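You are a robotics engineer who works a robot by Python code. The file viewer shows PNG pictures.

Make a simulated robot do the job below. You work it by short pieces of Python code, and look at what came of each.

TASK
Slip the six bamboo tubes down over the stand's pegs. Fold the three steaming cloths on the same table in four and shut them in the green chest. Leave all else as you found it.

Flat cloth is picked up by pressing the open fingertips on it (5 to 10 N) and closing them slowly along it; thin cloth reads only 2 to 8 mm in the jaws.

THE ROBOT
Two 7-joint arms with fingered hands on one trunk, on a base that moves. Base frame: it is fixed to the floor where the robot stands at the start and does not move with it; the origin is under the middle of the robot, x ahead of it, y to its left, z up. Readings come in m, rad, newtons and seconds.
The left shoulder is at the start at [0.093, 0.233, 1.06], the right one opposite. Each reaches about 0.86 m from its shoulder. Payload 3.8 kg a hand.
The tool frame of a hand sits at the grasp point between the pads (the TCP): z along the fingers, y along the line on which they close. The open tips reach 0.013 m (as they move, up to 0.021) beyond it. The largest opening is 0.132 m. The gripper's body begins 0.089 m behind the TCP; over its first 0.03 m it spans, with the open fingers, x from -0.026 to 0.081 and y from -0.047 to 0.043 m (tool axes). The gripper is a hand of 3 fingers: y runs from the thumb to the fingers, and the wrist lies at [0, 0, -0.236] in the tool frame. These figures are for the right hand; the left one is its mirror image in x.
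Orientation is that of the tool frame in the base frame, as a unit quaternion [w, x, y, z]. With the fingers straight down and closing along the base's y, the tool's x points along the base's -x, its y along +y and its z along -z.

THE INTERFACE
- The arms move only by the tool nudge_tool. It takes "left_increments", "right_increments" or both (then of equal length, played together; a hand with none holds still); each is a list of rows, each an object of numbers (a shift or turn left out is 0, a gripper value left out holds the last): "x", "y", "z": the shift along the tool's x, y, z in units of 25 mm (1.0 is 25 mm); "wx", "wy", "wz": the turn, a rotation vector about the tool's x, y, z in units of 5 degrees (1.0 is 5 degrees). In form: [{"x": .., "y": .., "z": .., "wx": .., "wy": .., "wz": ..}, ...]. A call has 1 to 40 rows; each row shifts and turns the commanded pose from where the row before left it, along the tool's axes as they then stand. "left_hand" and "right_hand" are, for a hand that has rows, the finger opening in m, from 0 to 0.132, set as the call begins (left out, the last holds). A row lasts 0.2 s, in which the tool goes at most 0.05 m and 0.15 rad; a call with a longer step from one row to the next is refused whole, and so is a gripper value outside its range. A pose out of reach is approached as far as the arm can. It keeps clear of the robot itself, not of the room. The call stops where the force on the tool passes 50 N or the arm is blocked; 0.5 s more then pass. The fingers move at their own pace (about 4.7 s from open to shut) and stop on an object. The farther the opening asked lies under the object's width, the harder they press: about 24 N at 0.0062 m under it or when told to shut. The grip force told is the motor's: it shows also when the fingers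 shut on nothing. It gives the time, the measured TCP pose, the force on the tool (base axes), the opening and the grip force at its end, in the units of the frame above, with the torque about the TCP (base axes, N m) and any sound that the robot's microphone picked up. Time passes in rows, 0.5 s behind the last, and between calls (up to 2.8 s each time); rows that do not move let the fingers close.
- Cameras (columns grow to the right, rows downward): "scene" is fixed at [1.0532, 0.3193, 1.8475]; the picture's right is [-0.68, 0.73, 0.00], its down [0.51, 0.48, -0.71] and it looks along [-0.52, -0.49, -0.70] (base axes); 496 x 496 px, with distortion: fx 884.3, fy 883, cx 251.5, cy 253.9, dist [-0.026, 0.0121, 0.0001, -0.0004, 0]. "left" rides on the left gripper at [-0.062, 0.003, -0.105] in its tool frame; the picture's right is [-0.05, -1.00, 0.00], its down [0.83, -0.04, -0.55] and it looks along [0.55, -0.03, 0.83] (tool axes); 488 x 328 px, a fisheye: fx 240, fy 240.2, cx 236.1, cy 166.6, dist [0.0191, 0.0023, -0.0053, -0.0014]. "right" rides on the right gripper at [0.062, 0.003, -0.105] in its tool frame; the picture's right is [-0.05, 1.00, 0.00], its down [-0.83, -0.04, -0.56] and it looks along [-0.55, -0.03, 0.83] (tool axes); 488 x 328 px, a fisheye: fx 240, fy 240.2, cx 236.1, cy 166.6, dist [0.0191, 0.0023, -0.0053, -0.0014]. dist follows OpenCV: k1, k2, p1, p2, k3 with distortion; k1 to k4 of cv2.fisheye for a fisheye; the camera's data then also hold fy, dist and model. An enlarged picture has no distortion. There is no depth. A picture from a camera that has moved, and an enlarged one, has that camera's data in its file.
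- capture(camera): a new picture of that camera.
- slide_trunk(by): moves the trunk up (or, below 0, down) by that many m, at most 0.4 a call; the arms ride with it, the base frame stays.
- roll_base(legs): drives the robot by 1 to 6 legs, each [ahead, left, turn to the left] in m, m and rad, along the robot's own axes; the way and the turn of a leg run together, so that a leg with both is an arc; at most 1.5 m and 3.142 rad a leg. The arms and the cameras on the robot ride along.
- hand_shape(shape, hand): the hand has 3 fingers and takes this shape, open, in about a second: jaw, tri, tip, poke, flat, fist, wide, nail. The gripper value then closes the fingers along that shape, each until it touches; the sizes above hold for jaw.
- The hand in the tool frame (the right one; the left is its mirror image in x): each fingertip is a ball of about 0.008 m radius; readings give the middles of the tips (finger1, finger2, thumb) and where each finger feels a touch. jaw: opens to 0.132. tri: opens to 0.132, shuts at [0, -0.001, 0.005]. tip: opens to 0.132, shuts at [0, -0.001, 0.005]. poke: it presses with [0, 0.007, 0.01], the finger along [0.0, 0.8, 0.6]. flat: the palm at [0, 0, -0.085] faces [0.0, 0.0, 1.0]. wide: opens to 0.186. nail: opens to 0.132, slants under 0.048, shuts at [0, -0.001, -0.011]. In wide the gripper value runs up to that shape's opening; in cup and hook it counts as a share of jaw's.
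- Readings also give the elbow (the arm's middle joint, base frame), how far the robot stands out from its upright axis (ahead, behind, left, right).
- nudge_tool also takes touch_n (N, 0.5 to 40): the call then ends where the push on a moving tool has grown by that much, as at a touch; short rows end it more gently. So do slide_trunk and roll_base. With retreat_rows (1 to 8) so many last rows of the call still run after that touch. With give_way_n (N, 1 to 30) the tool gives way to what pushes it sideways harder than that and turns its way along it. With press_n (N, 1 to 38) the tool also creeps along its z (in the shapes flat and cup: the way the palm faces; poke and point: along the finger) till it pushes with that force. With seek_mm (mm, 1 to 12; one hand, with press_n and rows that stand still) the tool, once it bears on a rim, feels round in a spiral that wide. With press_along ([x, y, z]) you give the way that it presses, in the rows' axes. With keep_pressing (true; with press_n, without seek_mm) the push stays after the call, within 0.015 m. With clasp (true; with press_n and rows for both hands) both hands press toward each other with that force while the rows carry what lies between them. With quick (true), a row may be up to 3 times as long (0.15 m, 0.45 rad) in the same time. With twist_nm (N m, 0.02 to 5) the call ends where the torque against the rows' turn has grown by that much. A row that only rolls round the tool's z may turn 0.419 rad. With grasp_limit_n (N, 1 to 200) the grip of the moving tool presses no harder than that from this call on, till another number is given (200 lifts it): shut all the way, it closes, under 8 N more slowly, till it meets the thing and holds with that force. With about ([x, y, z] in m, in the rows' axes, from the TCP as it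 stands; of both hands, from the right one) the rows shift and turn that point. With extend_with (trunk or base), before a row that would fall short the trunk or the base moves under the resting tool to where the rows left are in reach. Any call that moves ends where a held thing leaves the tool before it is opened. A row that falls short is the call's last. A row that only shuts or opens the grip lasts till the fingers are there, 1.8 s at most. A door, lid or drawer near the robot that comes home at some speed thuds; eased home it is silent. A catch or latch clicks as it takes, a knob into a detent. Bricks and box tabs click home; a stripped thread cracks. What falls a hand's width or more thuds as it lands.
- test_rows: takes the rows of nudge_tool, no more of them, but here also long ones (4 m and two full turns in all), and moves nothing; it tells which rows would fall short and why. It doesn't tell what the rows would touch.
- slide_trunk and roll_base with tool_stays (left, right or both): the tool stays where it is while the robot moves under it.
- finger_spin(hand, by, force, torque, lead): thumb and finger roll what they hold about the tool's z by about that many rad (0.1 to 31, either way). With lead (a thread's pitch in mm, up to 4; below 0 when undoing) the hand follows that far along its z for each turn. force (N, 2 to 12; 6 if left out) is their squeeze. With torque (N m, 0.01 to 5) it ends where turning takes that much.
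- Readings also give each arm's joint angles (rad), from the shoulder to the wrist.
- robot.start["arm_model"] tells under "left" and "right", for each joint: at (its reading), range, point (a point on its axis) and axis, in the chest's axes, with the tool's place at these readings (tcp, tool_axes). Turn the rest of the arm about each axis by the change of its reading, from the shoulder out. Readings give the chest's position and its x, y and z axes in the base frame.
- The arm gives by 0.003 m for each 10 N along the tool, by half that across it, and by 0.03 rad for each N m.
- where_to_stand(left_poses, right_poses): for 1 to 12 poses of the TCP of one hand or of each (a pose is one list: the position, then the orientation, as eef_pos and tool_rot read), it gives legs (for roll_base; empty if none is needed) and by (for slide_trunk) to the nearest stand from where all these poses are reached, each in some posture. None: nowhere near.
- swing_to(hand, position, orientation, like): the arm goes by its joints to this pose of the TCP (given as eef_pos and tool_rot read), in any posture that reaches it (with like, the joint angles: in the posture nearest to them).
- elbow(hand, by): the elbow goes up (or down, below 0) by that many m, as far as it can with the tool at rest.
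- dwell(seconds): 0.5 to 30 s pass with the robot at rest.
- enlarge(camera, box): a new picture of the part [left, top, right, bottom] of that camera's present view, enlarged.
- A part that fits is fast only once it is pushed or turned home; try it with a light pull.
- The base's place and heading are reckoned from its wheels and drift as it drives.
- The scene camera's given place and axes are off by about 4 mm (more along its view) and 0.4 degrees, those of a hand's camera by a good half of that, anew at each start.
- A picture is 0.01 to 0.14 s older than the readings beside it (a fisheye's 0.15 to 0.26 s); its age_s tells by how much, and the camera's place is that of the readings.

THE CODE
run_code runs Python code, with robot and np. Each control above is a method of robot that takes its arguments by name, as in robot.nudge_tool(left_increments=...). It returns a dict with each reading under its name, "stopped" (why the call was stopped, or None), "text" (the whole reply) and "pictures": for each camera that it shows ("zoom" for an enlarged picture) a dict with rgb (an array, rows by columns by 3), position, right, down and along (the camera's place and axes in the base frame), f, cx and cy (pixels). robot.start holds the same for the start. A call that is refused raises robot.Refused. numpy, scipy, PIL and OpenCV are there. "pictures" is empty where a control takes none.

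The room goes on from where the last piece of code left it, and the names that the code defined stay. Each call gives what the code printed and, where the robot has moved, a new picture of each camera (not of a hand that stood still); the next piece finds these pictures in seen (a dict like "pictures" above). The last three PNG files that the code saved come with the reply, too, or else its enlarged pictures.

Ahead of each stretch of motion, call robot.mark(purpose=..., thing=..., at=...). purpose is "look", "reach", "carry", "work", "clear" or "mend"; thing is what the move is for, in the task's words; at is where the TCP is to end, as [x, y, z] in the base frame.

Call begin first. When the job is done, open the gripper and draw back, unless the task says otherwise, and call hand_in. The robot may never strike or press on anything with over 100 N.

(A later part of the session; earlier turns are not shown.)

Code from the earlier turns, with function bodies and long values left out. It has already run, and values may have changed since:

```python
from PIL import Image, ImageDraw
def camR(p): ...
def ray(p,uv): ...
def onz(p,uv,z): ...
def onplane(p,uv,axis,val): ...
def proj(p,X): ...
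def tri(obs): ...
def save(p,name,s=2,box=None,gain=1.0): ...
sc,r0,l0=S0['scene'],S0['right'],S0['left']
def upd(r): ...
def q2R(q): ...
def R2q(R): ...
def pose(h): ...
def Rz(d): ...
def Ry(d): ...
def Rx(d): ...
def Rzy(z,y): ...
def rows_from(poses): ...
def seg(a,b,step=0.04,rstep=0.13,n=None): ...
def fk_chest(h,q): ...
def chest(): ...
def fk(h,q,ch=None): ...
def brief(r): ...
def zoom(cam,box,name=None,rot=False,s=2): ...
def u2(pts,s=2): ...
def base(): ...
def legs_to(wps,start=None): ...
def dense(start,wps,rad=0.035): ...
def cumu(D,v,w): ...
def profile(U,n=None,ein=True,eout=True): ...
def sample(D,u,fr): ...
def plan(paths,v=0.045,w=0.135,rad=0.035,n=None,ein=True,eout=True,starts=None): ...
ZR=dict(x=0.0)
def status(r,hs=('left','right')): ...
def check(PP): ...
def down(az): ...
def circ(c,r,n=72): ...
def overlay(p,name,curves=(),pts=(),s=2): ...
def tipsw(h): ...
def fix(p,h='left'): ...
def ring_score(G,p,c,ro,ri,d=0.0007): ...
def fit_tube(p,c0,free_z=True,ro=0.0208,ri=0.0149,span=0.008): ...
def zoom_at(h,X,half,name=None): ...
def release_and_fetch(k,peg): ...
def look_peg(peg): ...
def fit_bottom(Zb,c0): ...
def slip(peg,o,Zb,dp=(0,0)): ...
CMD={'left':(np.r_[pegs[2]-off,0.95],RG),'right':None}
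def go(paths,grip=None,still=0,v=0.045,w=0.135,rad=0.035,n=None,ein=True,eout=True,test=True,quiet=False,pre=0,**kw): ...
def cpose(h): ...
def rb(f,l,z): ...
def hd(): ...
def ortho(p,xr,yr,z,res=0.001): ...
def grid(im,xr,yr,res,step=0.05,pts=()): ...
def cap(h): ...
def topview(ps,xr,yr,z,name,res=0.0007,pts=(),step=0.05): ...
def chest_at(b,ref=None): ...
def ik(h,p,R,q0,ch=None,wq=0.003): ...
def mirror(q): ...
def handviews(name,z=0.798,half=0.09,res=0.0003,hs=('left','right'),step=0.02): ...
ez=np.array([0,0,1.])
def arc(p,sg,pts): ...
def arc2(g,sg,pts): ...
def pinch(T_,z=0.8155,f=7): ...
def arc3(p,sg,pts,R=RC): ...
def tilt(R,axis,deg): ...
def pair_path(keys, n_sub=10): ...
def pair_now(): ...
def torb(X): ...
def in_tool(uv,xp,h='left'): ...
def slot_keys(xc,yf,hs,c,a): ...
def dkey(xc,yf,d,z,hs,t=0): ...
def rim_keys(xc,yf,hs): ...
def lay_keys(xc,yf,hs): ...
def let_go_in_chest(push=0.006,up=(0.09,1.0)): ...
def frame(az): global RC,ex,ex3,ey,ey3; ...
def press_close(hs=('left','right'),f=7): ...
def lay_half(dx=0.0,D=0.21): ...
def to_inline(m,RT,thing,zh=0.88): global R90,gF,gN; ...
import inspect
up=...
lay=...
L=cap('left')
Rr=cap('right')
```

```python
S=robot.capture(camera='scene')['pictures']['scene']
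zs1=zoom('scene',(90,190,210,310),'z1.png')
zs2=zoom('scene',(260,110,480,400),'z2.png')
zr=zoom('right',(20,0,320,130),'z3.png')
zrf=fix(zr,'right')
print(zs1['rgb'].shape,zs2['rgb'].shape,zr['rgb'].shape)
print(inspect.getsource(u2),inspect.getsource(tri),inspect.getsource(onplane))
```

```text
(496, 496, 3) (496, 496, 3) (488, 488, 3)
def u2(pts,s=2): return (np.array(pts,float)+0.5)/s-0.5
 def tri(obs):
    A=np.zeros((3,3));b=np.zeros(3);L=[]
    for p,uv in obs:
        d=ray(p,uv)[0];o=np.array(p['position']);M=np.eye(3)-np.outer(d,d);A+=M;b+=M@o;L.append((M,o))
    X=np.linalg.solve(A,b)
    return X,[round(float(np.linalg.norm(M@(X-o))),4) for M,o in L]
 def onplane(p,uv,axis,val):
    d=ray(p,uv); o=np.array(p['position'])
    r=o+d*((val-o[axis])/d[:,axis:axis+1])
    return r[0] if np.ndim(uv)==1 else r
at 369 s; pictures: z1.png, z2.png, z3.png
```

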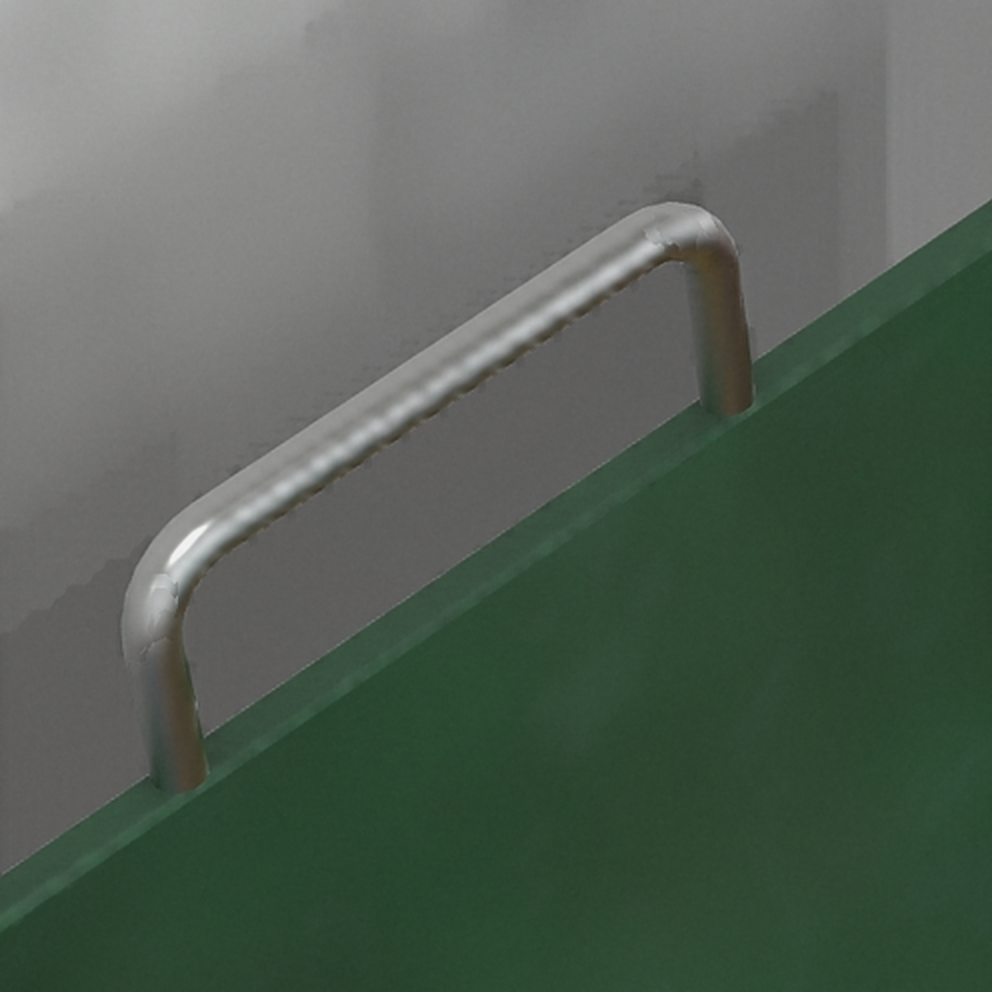

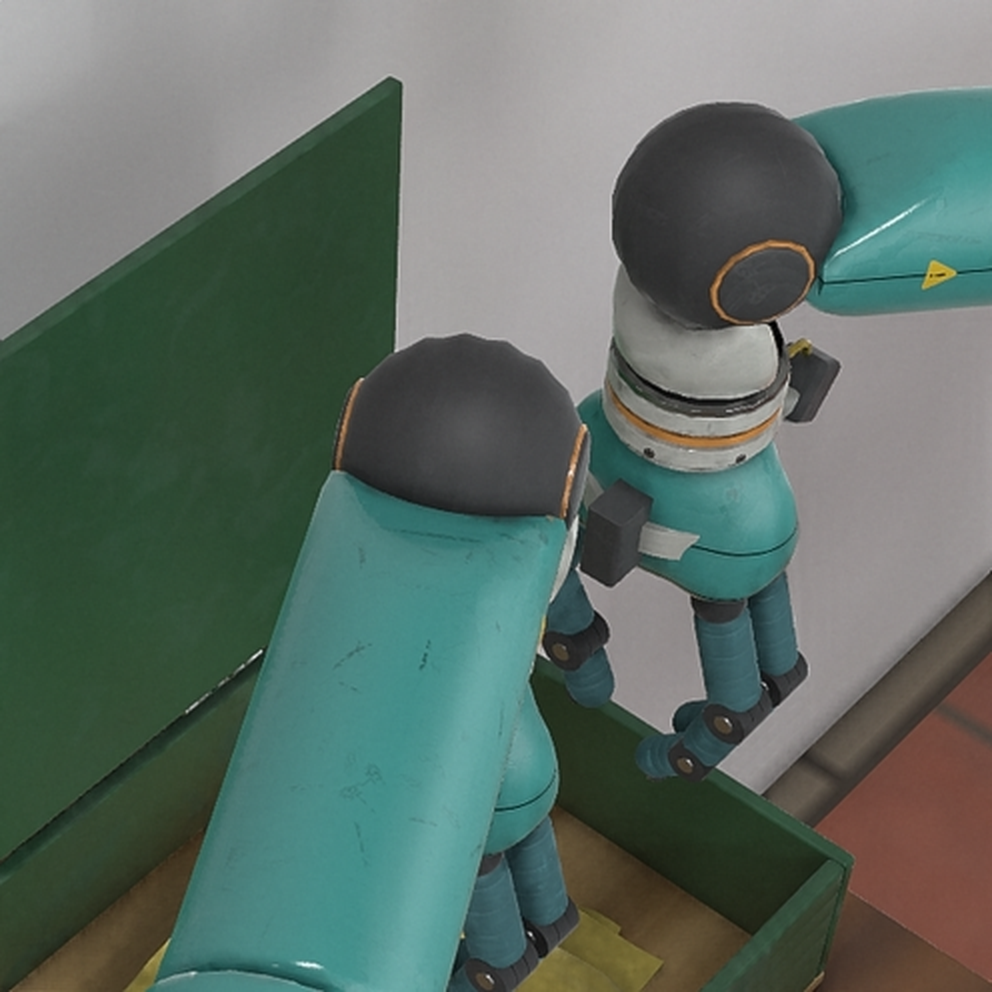

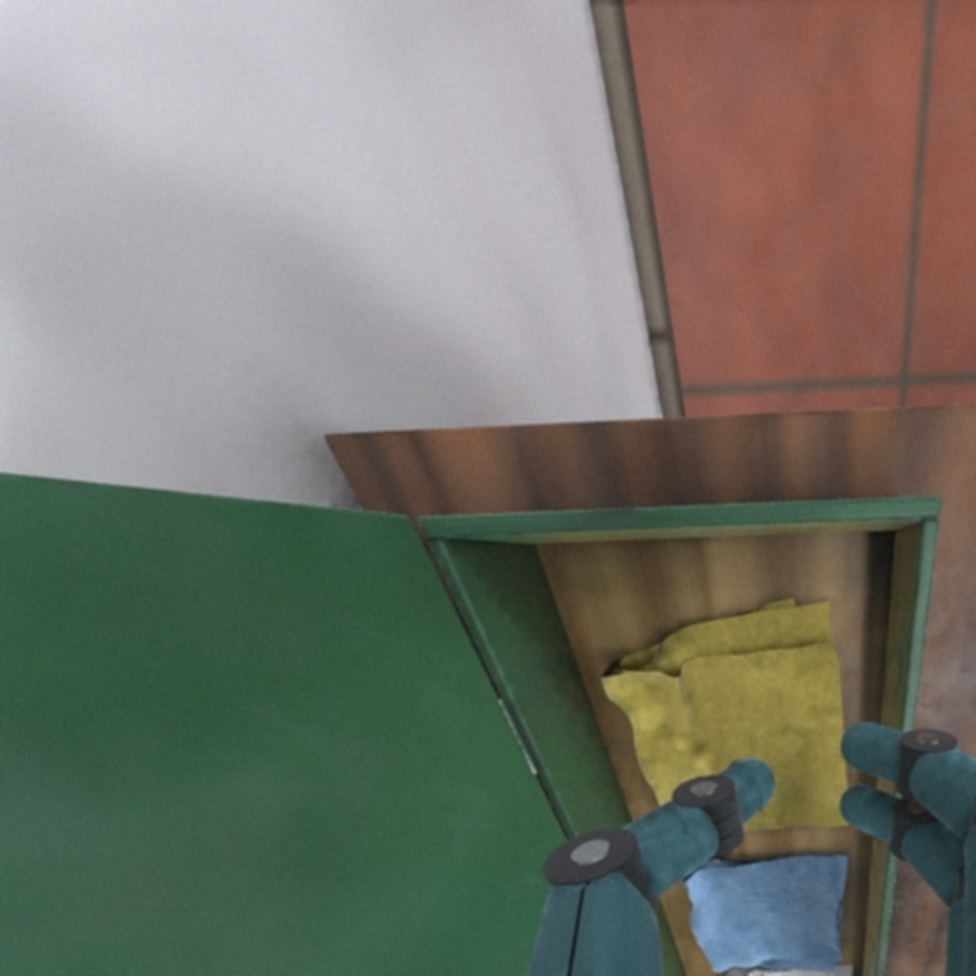

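```python
zr_=0.881
P=onz(zrf,u2([(420,519),(940,497),(410,516),(500,700),(535,772),(888,960),(441,541),(921,521),(570,835)]),zr_); print('odo',np.round(P,4))
Q=onz(zs2,u2([(853,858),(187,711),(262,652),(2,868),(836,862)]),zr_); print('scene',np.round(Q,4))
Image.fromarray(sc['rgb'] if isinstance(sc,dict) else sc).crop((300,250,360,310)).resize((900,900),Image.LANCZOS).save('z1.png')
print(np.abs(S['rgb'].astype(float)-sc['rgb'])[200:300,90:200].mean())
print('back corner scene',onz(sc,[(330,272),(465,360)],zr_))
for yy in (-0.24,-0.25,-0.26,-0.27):
    print(yy,np.round(onplane(zs2,u2([(402,85),(391,76)]),1,yy),3).tolist(),np.round(onplane(zs1,u2([(178,778),(727,402),(420,385)]),1,yy),3).tolist())
# lid's right edge seen by the right camera: on plane x = const
for xx in (0.26,0.265,0.27): print(xx,np.round(onplane(zrf,u2([(410,516),(200,494),(2,473)]),0,xx),3).tolist())
```

```text
odo [[ 0.2576 -0.2016  0.881 ]
 [ 0.2688  0.0406  0.881 ]
 [ 0.2562 -0.2055  0.881 ]
 [ 0.3425 -0.2099  0.881 ]
 [ 0.3906 -0.2126  0.881 ]
 [ 0.6154  0.0284  0.881 ]
 [ 0.2664 -0.197   0.881 ]
 [ 0.2769  0.0326  0.881 ]
 [ 0.4434 -0.2122  0.881 ]]
scene [[ 0.2829  0.0085  0.881 ]
 [ 0.4094 -0.2437  0.881 ]
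 [ 0.3617 -0.2428  0.881 ]
 [ 0.5238 -0.2416  0.881 ]
 [ 0.2894  0.0046  0.881 ]]
6.752272727272727
back corner scene [[ 0.2781 -0.2406  0.881 ]
 [ 0.2827  0.0067  0.881 ]]
-0.24 [[0.297, -0.24, 1.152], [0.304, -0.24, 1.16]] [[0.676, -0.24, 1.159], [0.577, -0.24, 1.158], [0.629, -0.24, 1.197]]
-0.25 [[0.283, -0.25, 1.14], [0.291, -0.25, 1.148]] [[0.669, -0.25, 1.146], [0.569, -0.25, 1.146], [0.622, -0.25, 1.185]]
-0.26 [[0.27, -0.26, 1.127], [0.278, -0.26, 1.136]] [[0.662, -0.26, 1.134], [0.56, -0.26, 1.134], [0.614, -0.26, 1.174]]
-0.27 [[0.256, -0.27, 1.115], [0.264, -0.27, 1.124]] [[0.656, -0.27, 1.122], [0.552, -0.27, 1.121], [0.606, -0.27, 1.162]]
0.26 [[0.26, -0.183, 0.909], [0.26, -0.182, 0.973], [0.26, -0.182, 1.003]]
0.265 [[0.265, -0.153, 0.945], [0.265, -0.152, 0.997], [0.265, -0.152, 1.022]]
0.27 [[0.27, -0.123, 0.981], [0.27, -0.122, 1.022], [0.27, -0.122, 1.041]]
at 369 s; pictures: z1.png
```

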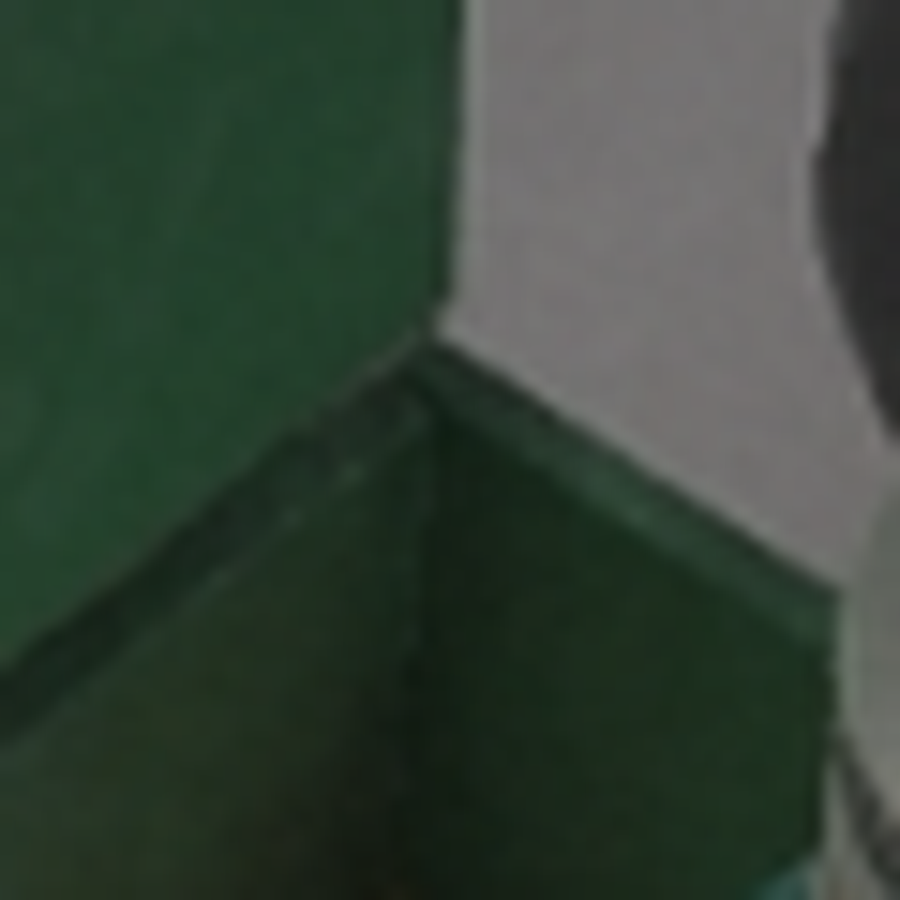

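```python
aH=-2.0; uH=np.array([np.cos(np.radians(aH)),np.sin(np.radians(aH)),0]); vH=np.array([-uH[1],uH[0],0])  # vH points to the robot
def RH(t): return tilt(down(aH+90),uH,t)
H0=np.array([0.590,-0.216,0.882]); BAR=np.array([0.590,-0.236,1.172]); RB=0.291
def bar_at(phi): return H0+RB*(np.cos(np.radians(phi))*vH+np.sin(np.radians(phi))*ez)
def tcp_at(phi,t,dep=0.012): R=RH(t); return (bar_at(phi)+dep*R[:,2],R)
T0=-52
pre=(BAR-0.075*RH(T0)[:,2],RH(T0))
arc=[tcp_at(p,np.interp(p,[0,94],[-30,T0])) for p in np.linspace(94,0,15)]
st={h:cpose(h) for h in ('left','right')}
PP=plan({'left':[pre]+arc},0.04,0.135,0.02,None,True,True,starts={'left':st['left']}); print(check(PP))
rest=(np.array([0.23,0.20,1.0]),tilt(down(aH+90),uH,-10))
PP=plan({'left':[pre],'right':[(np.array([0.33,0.05,1.01]),st['right'][1]),rest]},0.04,0.135,0.03,None,True,True,starts=st); print(check(PP))
print(pre[0],arc[0][0],arc[-1][0])
```

```text
every row is in reach
left fingertips at the last pose, as now bent (base frame): [[0.612, 0.083, 0.858], [0.588, 0.084, 0.858], [0.599, 0.05, 0.878]]
every row is in reach
left fingertips at the last pose, as now bent (base frame): [[0.604, -0.17, 1.2], [0.58, -0.169, 1.199], [0.592, -0.193, 1.231]]
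right fingertips at the last pose, as now bent (base frame): [[0.219, 0.218, 0.992], [0.243, 0.218, 0.992], [0.229, 0.18, 1.0]]
[ 0.5921 -0.1769  1.2182] [ 0.589  -0.2457  1.1649] [0.5999 0.0688 0.8716]
at 369 s; pictures: scene
```

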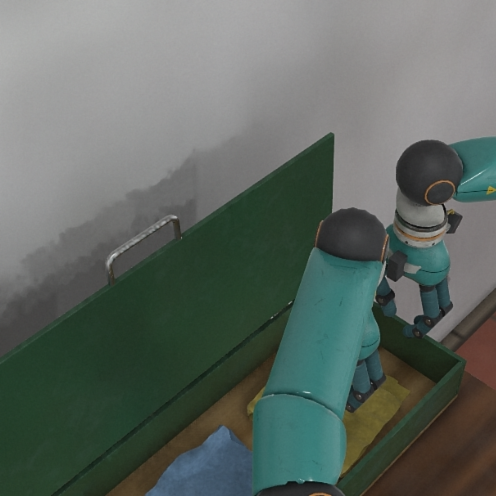

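```python
robot.mark(purpose='reach',thing='lid handle of the green chest',at=[0.589,-0.245,1.165])
r=go({'left':[pre],'right':[(np.array([0.33,0.05,1.01]),st['right'][1]),rest]},grip={'left':0.036},v=0.04,rad=0.03,still=1)
zl=zoom_at('left',BAR,70,'z1.png')
zs=zoom('scene',(80,130,260,310),'z2.png')
print(proj(zl,BAR)*2)
```

```text
t=371.2 stopped=None
 left: p=[0.5924, -0.1778, 1.2179] q=[-0.007, 0.014, 0.899, -0.437] F=[-0.8, 1.1, 0.7] w=0.0367 g=0.1 j=[2.665, 0.977, -1.499, 1.342, -1.749, 1.356, 0.963] el=[0.8249, 0.1721, 1.2572]
 right: p=[0.231, 0.2005, 1.0] q=[-0.002, 0.018, 0.996, -0.086] F=[0.4, -0.5, 0.3] w=0.0219 g=0.0 j=[2.59, 1.854, -1.4, 2.494, -1.04, 1.662, 1.22] el=[-0.031, 0.3669, 1.171]
[493.6113 540.7284]
at 371 s; pictures: scene, right, left, z1.png, z2.png
```

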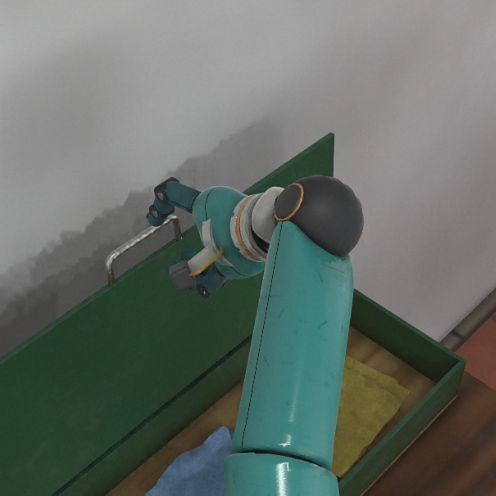

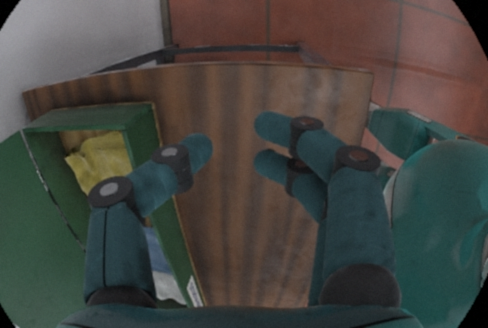

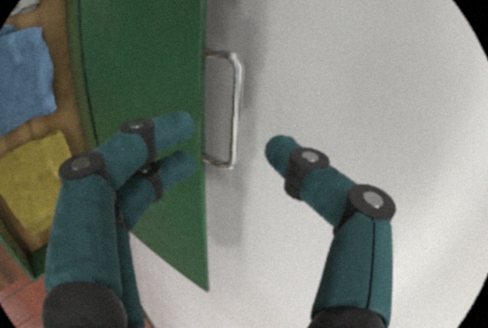

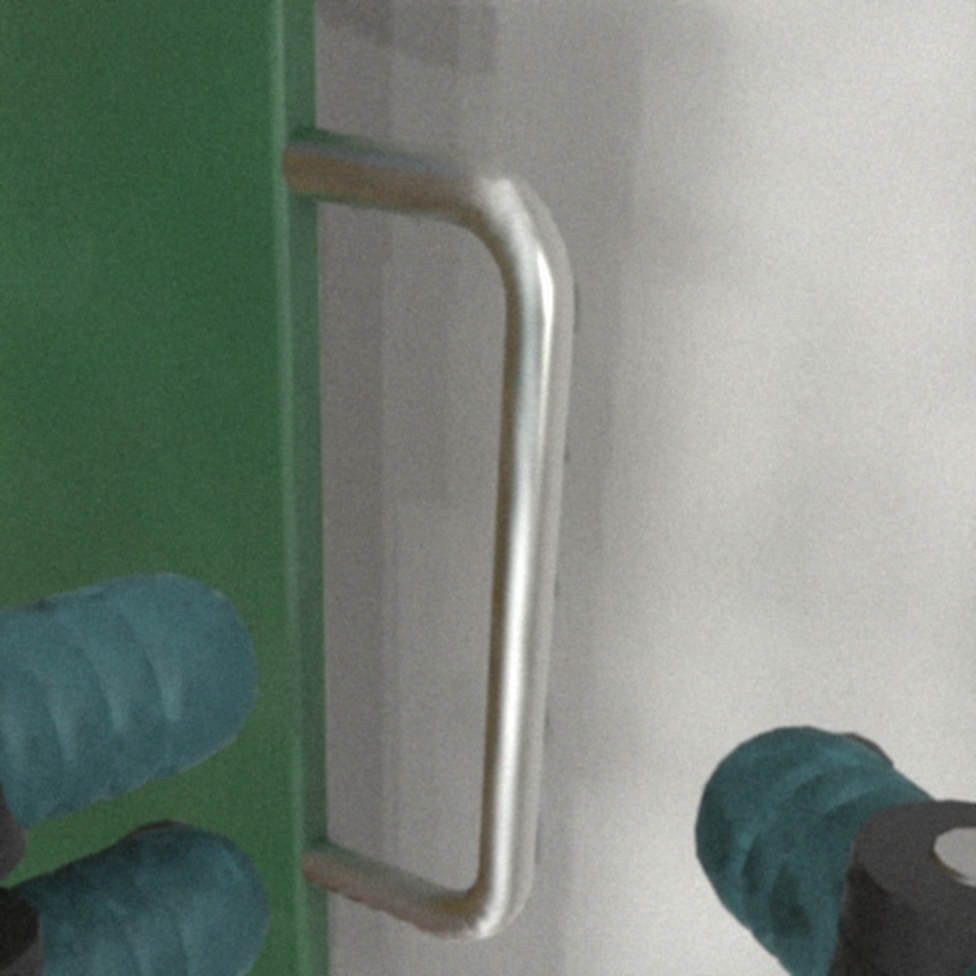

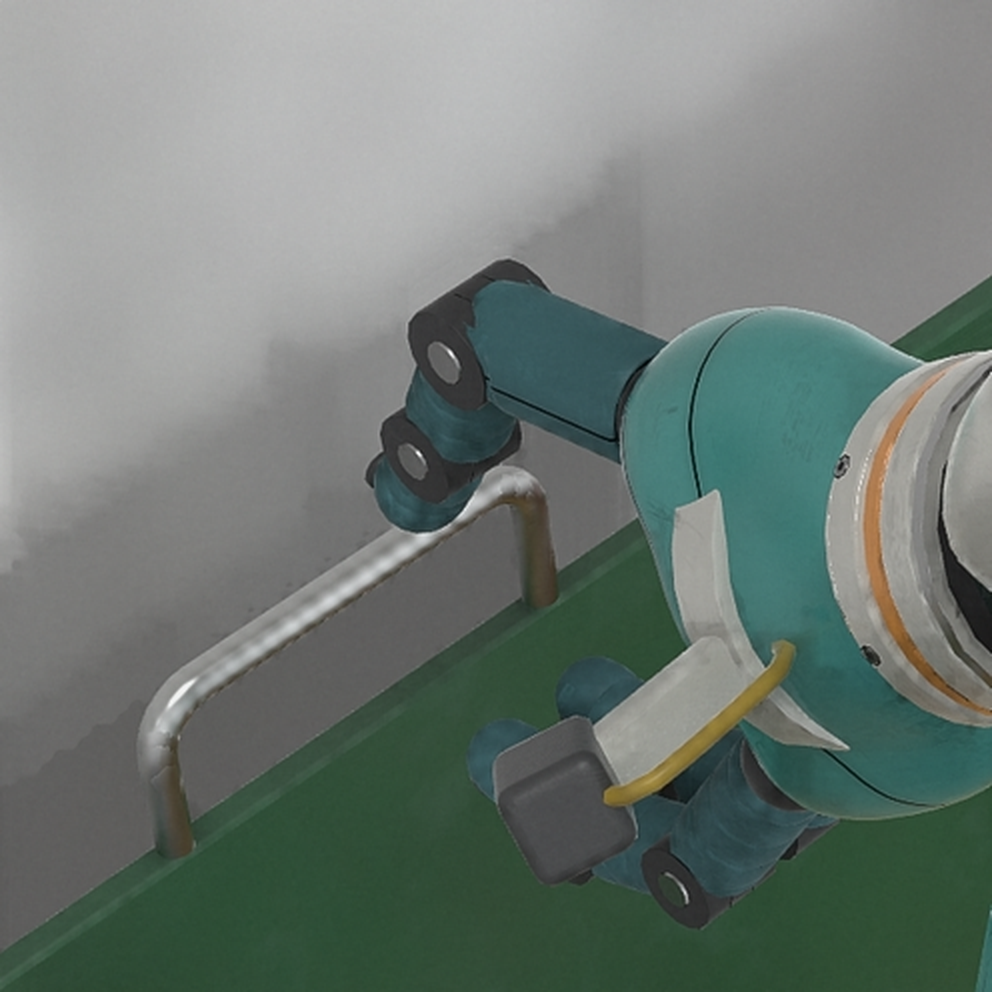

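```python
d=ray(zl,u2([(299,166),(314,865)])); o=np.array(zl['position'])
for W in (0.100,0.102,0.104):
    A=np.c_[d[0],-d[1]]; s,res,*_=np.linalg.lstsq(A,W*uH,rcond=None)
    a_,b_=o+s[0]*d[0],o+s[1]*d[1]; mid=(a_+b_)/2
    n=np.cross(uH,np.array([0,0,1.])+vH*np.tan(np.radians(-3.5))); n/=np.linalg.norm(n)
    db=ray(zl,u2([(539,320),(521,580),(506,850)])); B=o+db*(((mid-o)@n)/(db@n))[:,None]
    print(W,np.round(a_,4),np.round(b_,4),np.round(mid,4),res,np.round(B,4).tolist())
# cross-check: thumb tip as the scene camera sees it
tp=tipsw('left'); print(tp)
```

```text
0.1 [ 0.6281 -0.2381  1.1385] [ 0.5281 -0.2343  1.1382] [ 0.5781 -0.2362  1.1384] [0.] [[0.6161, -0.2398, 1.1748], [0.5848, -0.2387, 1.1744], [0.5448, -0.2373, 1.1745]]
0.102 [ 0.6275 -0.2409  1.1357] [ 0.5256 -0.2371  1.1353] [ 0.5765 -0.239   1.1355] [0.] [[0.6153, -0.2426, 1.1727], [0.5833, -0.2415, 1.1722], [0.5425, -0.2401, 1.1724]]
0.104 [ 0.6269 -0.2438  1.1328] [ 0.523  -0.2398  1.1325] [ 0.5749 -0.2418  1.1326] [0.] [[0.6144, -0.2455, 1.1705], [0.5819, -0.2443, 1.1701], [0.5403, -0.2429, 1.1702]]
[[ 0.6049 -0.166   1.1944]
 [ 0.5811 -0.1652  1.1944]
 [ 0.5918 -0.1978  1.2365]]
at 371 s; pictures: none, as the robot has not moved
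```

```python
BAR=np.array([0.577,-0.241,1.172]); H0=np.array([0.578,-0.217,0.882])
dv=BAR-H0; RB=np.hypot(dv@vH,dv[2]); PH0=np.degrees(np.arctan2(dv[2],dv@vH)); print(RB,PH0)
R0=RH(T0); g=BAR+0.012*R0[:,2]-0.001*R0[:,1]
robot.mark(purpose='reach',thing='lid handle of the green chest',at=[*map(float,g)])
r=go({'left':[(g-0.04*R0[:,2],R0),(g,R0)]},grip={'left':0.022},v=0.018,rad=0.012)
if not r['stopped'] and np.linalg.norm(r['left_contact_force'])<5:
    r=upd(robot.nudge_tool(left_increments=[ZR],left_hand=0.0)); status(r,['left'])
zl=zoom_at('left',BAR,90,'z1.png')
```

```text
0.2909930820824088 94.734917969999
t=373.3 stopped=None
 left: p=[0.5761, -0.2505, 1.1646] q=[-0.007, 0.014, 0.899, -0.437] F=[-0.7, 1.4, 1.2] w=0.0211 g=0.1 j=[2.534, 0.827, -1.517, 1.093, -1.801, 1.211, 0.88] el=[0.7831, 0.138, 1.224]
t=374.6 stopped=None
 left: p=[0.5771, -0.2512, 1.1651] q=[-0.007, 0.014, 0.899, -0.437] F=[-0.9, -0.7, 2.1] w=0.0 g=15.1 j=[2.534, 0.829, -1.517, 1.093, -1.803, 1.211, 0.88] el=[0.7841, 0.138, 1.224]
  | left_mean force: [-0.65, 1.12, 1.11]
  | right_mean force: [0.39, -0.48, 0.3]
at 375 s; pictures: scene, left, z1.png
```

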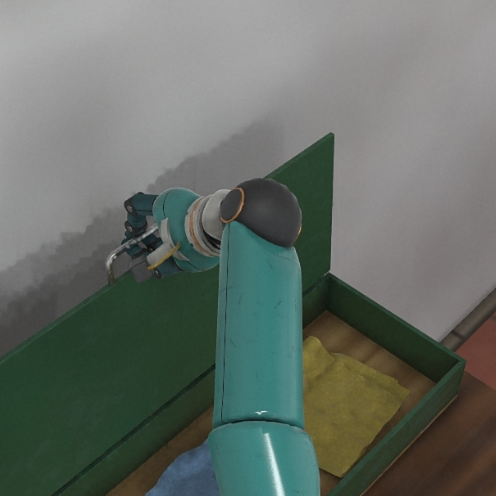

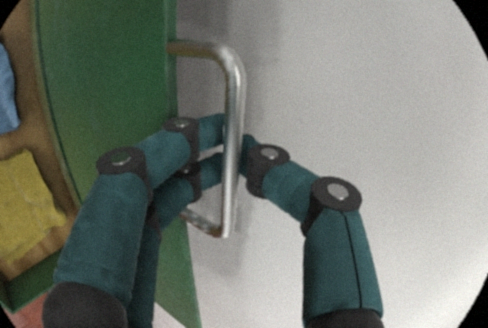

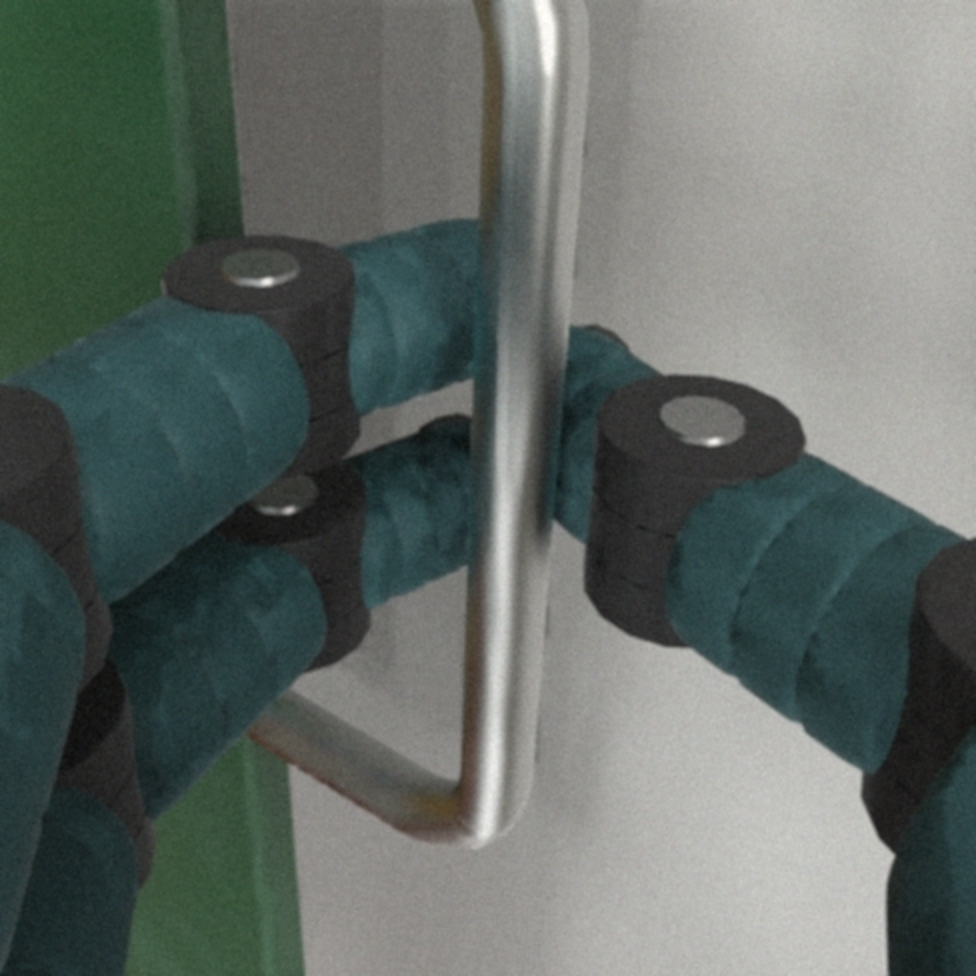

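```python
z2=fix(zoom('left',(150,15,260,125),'z2.png'),'left')
z3=zoom('scene',(90,170,210,290),'z3.png')
Lc=cap('left')
d2=ray(Lc,[(171,47)])[0]; o2=np.array(Lc['position'])
A=np.zeros((3,3)); b=np.zeros(3)
for dd,oo in ((d[0],o),(d2,o2)):
    M=np.eye(3)-np.outer(dd,dd); A+=M; b+=M@oo
print(np.linalg.solve(A,b))
d3=ray(zl,u2([(250,715)]))[0]
A=np.zeros((3,3)); b=np.zeros(3)
for dd,oo in ((d[1],o),(d3,o2)):
    M=np.eye(3)-np.outer(dd,dd); A+=M; b+=M@oo
print(np.linalg.solve(A,b))
```

```text
[ 0.6274 -0.2434  1.1333]
[ 0.5271 -0.2354  1.1363]
at 375 s; pictures: z2.png, z3.png
```

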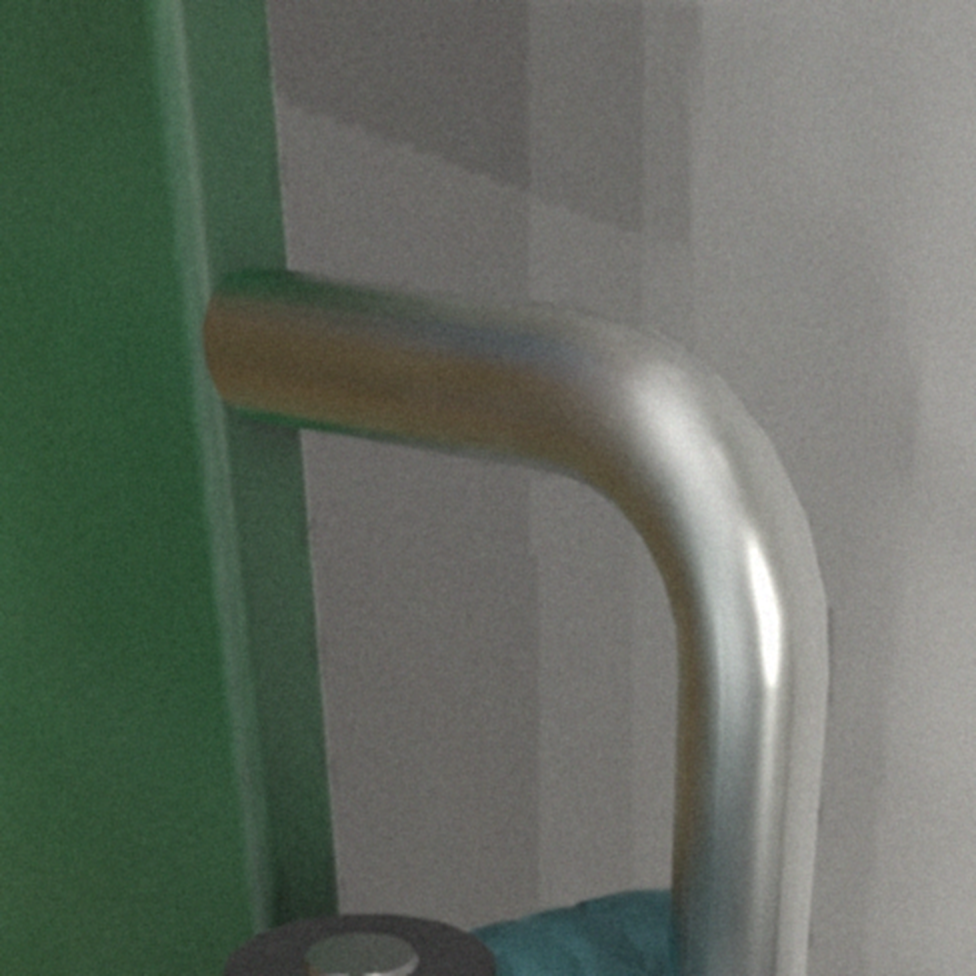

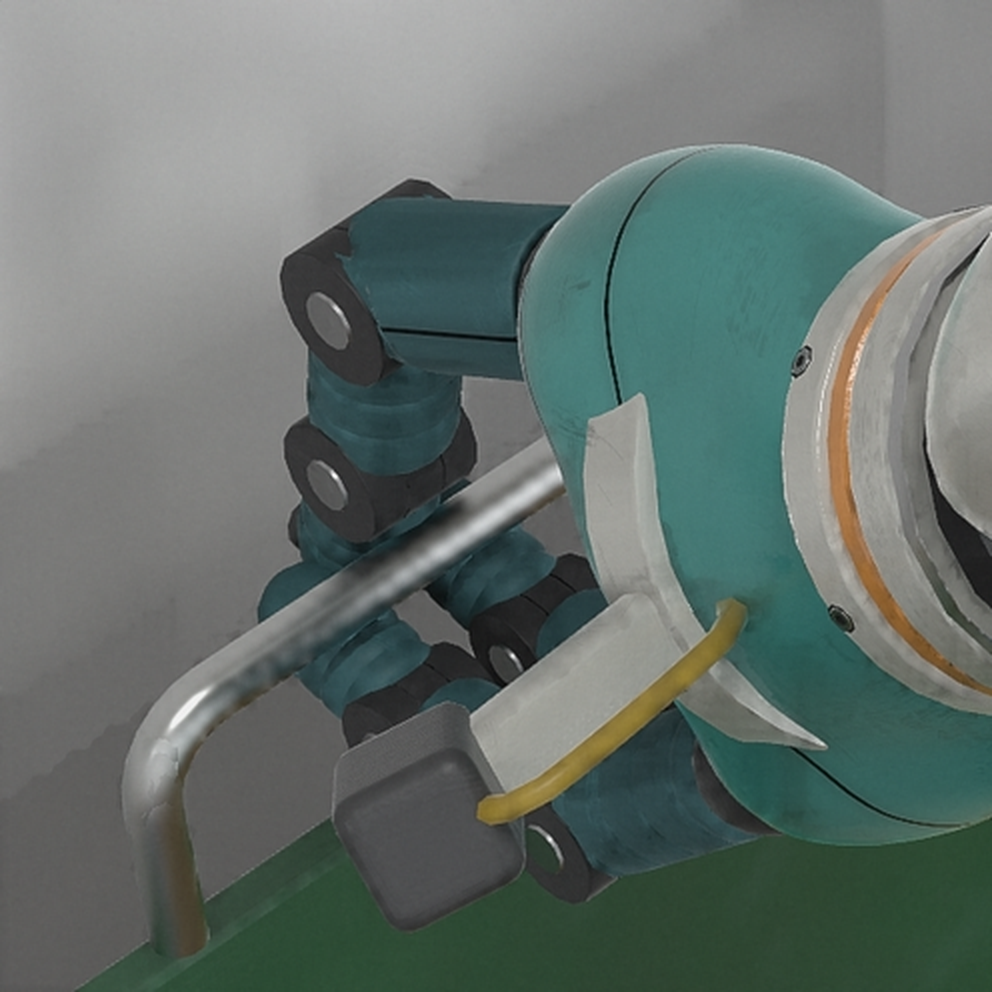

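```python
def tl(p): return np.interp(p,[0,PH0],[-30,T0])
robot.mark(purpose='work',thing='lid of the green chest',at=[*map(float,tcp_at(0,-30)[0])])
r=go({'left':[tcp_at(p,tl(p),0.013) for p in np.linspace(PH0-4,45,11)]},v=0.022,rad=0.01,still=1)
zl=zoom_at('left',bar_at(45),90,'z1.png')
```

```text
t=377.8 stopped=None
 left: p=[0.5861, -0.0228, 1.0736] q=[-0.005, 0.018, 0.937, -0.348] F=[-1.4, -6.5, 0.0] w=0.0 g=23.8 j=[2.611, 1.175, -1.489, 2.072, -1.67, 1.475, 1.463] el=[0.8851, 0.188, 1.238]
  | left_touch: [-, [0.009, 0.0029, -0.0023], [-0.0004, 0.0001, -0.0015]]
at 378 s; pictures: scene, left, z1.png
```

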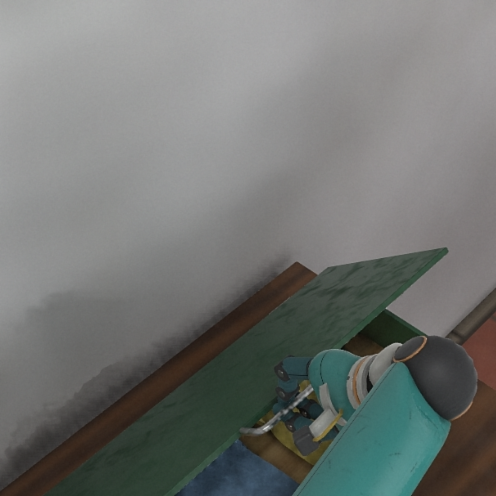

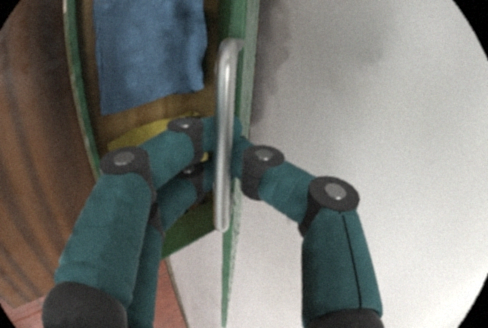

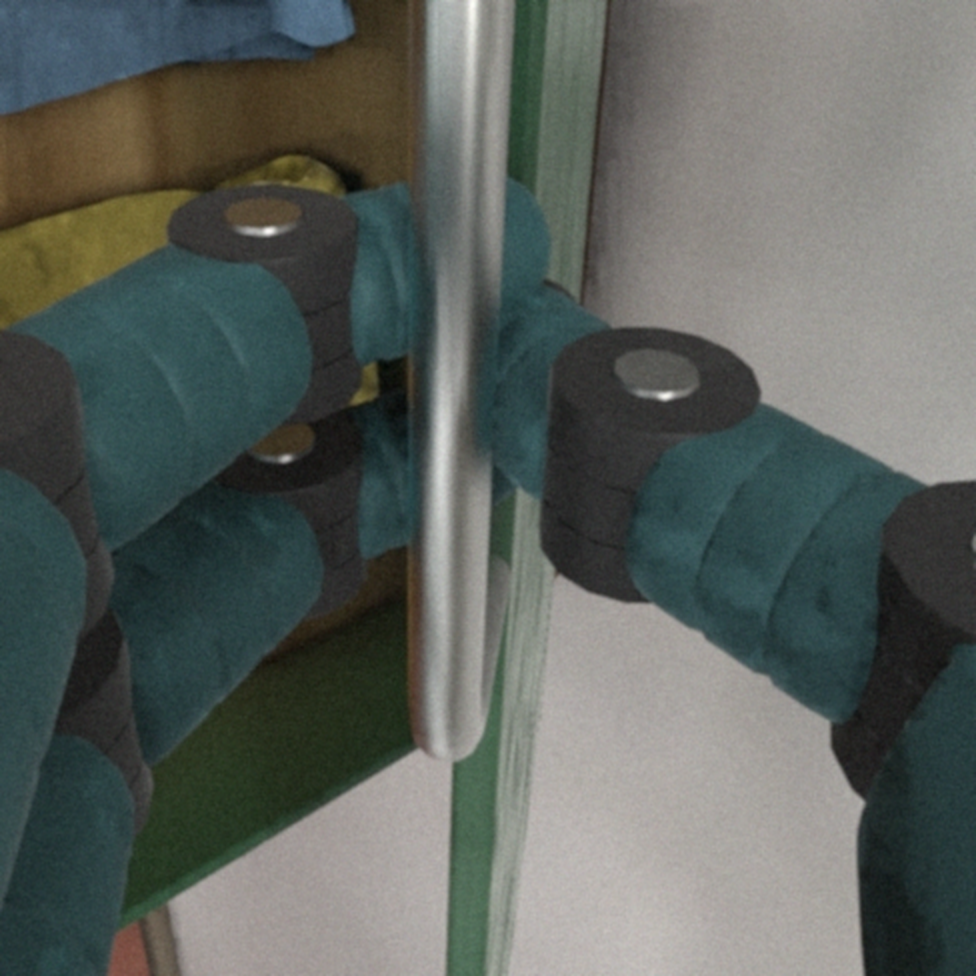

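```python
H0=np.array([0.578,-0.228,0.880]); RB=0.290
def tcp2(phi,t): R=RH(t); return (bar_at(phi)+0.008*R[:,2]+0.003*R[:,1],R)
print(pose('left')[0],tcp2(43.5,-41)[0])
for te in (-55,-50,-45,-40):
    A_=[tcp2(p,np.interp(p,[0,25,43.5],[te,min(te,-50),-41])) for p in np.linspace(40,-1.5,11)]
    PP=plan({'left':A_},0.02,0.135,0.01,None,True,True,starts={'left':cpose('left')}); print(te,A_[-1][0],check(PP)[:400])
```

```text
[ 0.5861 -0.0228  1.0736] [ 0.5852 -0.0208  1.0716]
-55 [0.5879 0.0569 0.8654] left hand would fall short: row 7, 8, 9, 10, 11, 12, 14 (row 7: joint 1, 4 at its end (1 is at the shoulder); short by 0.021 m and 0.017 rad; the last pose is in reach with the trunk moved by 0.05 m; with extend_with the robot looks for a place from which the rows are in reach)
left fingertips at the last pose, as now bent (base frame): [[0.599, 0.058, 0.865], [0.575, 0.059, 0.865], [0.587, 0.058,
-50 [0.588  0.0575 0.865 ] left hand would fall short: row 8, 9, 10, 11, 12, 13 (row 8: joint 1, 4 at its end (1 is at the shoulder); short by 0.018 m and 0.0 rad; the last pose is in reach with the trunk moved by 0.05 m; with extend_with the robot looks for a place from which the rows are in reach)
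left fingertips at the last pose, as now bent (base frame): [[0.599, 0.059, 0.865], [0.575, 0.06, 0.865], [0.587, 0.059, 0.869
-45 [0.588  0.0582 0.8646] left hand would fall short: row 8, 9, 10, 11, 12 (row 8: joint 1, 4 at its end (1 is at the shoulder); short by 0.011 m and 0.017 rad; the last pose is in reach with the trunk moved by 0.05 m; with extend_with the robot looks for a place from which the rows are in reach)
left fingertips at the last pose, as now bent (base frame): [[0.599, 0.06, 0.864], [0.575, 0.061, 0.865], [0.587, 0.059, 0.869]]
-40 [0.588  0.0589 0.8644] left hand would fall short: row 10 (row 10: joint 4, 6 at its end (1 is at the shoulder); short by 0.02 m and 0.017 rad; another posture of the arm reaches the last pose; with extend_with the robot looks for a place from which the rows are in reach)
left fingertips at the last pose, as now bent (base frame): [[0.599, 0.061, 0.864], [0.575, 0.062, 0.864], [0.587, 0.06, 0.868]]
at 378 s; pictures: scene
```

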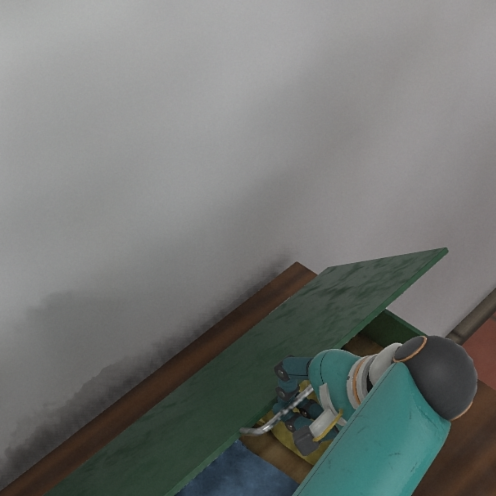

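```python
robot.mark(purpose='work',thing='lid of the green chest',at=[0.588,0.057,0.87])
r=upd(robot.roll_base(legs=[[-0.10,0.0,0.0]],tool_stays='left')); CMD['left']=None; CMD['right']=None
status(r,['left','right']); print(base())
for te in (-65,-58):
    A_=[tcp2(p,np.interp(p,[0,43.5],[te,-41])) for p in np.linspace(40,-1.5,11)]
    PP=plan({'left':A_},0.02,0.135,0.01,None,True,True,starts={'left':cpose('left')}); print(te,A_[-1][0],check(PP)[:300])
```

```text
t=380.3 stopped=None
 left: p=[0.5871, -0.0223, 1.0725] q=[-0.004, 0.018, 0.938, -0.346] F=[-2.2, -5.5, -1.6] w=0.0 g=24.5 j=[2.517, 1.065, -1.524, 1.717, -1.731, 1.37, 1.223] el=[0.86, 0.26, 1.2209]
 right: p=[0.2342, 0.2981, 0.9999] q=[-0.003, 0.017, 0.996, -0.085] F=[0.5, -0.5, 0.6] w=0.0219 g=0.0 j=[2.588, 1.852, -1.401, 2.494, -1.042, 1.658, 1.22] el=[-0.028, 0.4652, 1.172]
  | left_touch: [-, -, [0.0002, -0.0001, -0.0011]]
[ 0.5044  0.6143 -1.595 ]
-65 [0.5879 0.0557 0.8663] every row is in reach
left fingertips at the last pose, as now bent (base frame): [[0.6, 0.054, 0.864], [0.576, 0.054, 0.864], [0.588, 0.054, 0.868]]
-58 [0.5879 0.0565 0.8656] every row is in reach
left fingertips at the last pose, as now bent (base frame): [[0.6, 0.055, 0.862], [0.576, 0.055, 0.862], [0.588, 0.055, 0.867]]
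at 380 s; pictures: scene, right
```

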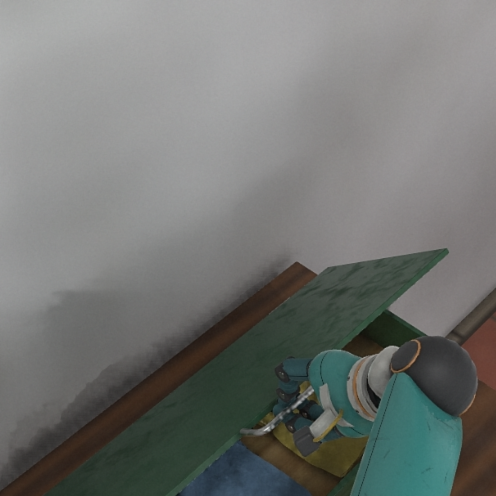

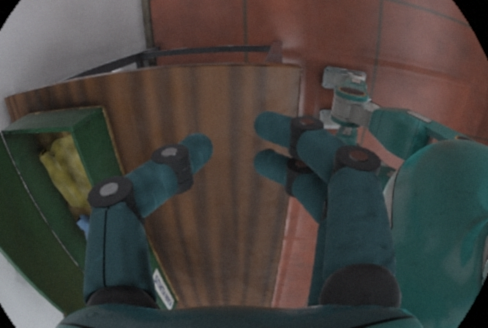

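```python
def tl2(p): return np.interp(p,[0,43.5],[-63,-41])
r=go({'left':[tcp2(p,tl2(p)) for p in np.linspace(40,6,9)]},v=0.02,rad=0.01,still=2)
print(r['text'][-600:])
zl=zoom_at('left',bar_at(6),110,'z1.png')
```

```text
t=383.2 stopped=None
 left: p=[0.5899, 0.0482, 0.9042] q=[-0.009, 0.01, 0.865, -0.502] F=[0.9, -14.7, 1.1] w=0.0 g=24.0 j=[2.22, 1.037, -1.754, 2.339, -2.611, 1.515, 2.004] el=[0.8699, 0.2301, 1.137]
  | left_mean force: [0.78, -14.81, 1.07]
  | left_touch: [-, -, [-0.0003, -0.0001, -0.0002]]
  | right_mean force: [0.34, -0.48, 0.54]
0.0219
right_finger_force: 0.1
right_shape: jaw
right_fingertips: [[0.0114, 0.0189, 0.0056], [-0.0119, 0.0193, 0.0047], [-0.0005, -0.0207, 0.0034]]
right_joint angles: [2.588, 1.852, -1.401, 2.494, -1.042, 1.66, 1.22]
right_elbow: [-0.028, 0.4649, 1.171]
left joints allow a turn about the tool's z of: [5.585, -1.571]
trunk travel left (down, up): [-0.353, 0.129]
robot x, y, heading: [0.5044, 0.6141, -1.595]
stands out: [0.58, 0.28, 0.45, 0.6]
chest position: [0.505, 0.5658, 1.0512]
chest axes: [[-0.0243, -0.8744, -0.4846], [0.9996, -0.0277, -0.0002], [-0.0132, -0.4844, 0.8747]]
stops so far: 1
at 383 s; pictures: scene, left, z1.png
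```

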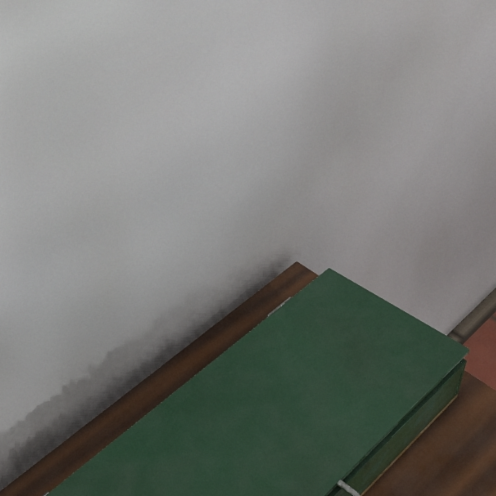

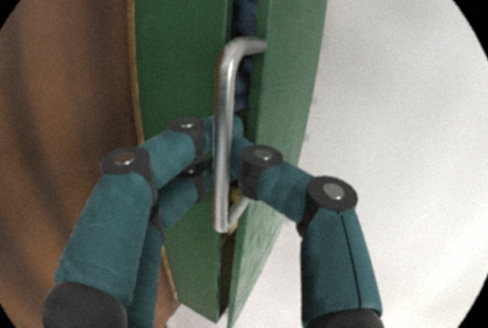

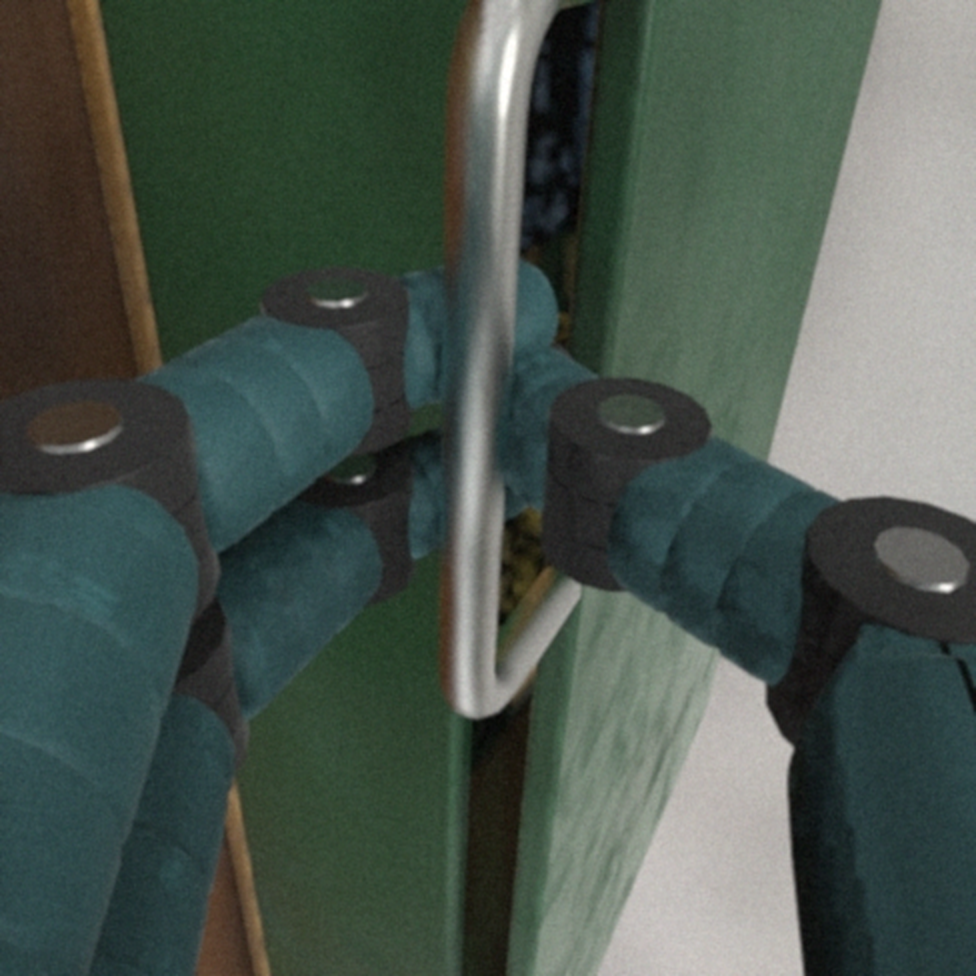

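```python
pc,Rc=cpose('left'); print(pc)
e=np.array([pc[0],0.0475,0.864])
r=go({'left':[(np.array([pc[0],0.0485,0.892]),Rc),(e,Rc)]},v=0.005,rad=0.004,ein=False,eout=False,touch_n=8)
print([l for l in r['text'].split('\n') if 'sound' in l or 'click' in l or 'thud' in l])
zl=zoom_at('left',bar_at(0),110,'z1.png')
zs=zoom('scene',(300,300,496,496),'z2.png')
```

```text
[0.5899 0.0482 0.9042]
t=385.2 stopped=stopped in row 7 (left hand): the force on the tool changed by as much as was asked; the commanded pose now lies on the row's line, as far along as the tool got
 left: p=[0.5892, 0.0476, 0.8846] q=[-0.01, 0.01, 0.863, -0.505] F=[-1.7, -3.5, 0.7] w=0.0 g=24.0 j=[2.182, 1.014, -1.787, 2.325, -2.677, 1.517, 2.035] el=[0.866, 0.225, 1.1239]
  | stopped in row 7 (left hand): the force on the tool changed by as much as was asked; the commanded pose now lies on the row's line, as far along as the tool got
[]
at 385 s; pictures: scene, left, z1.png, z2.png
```

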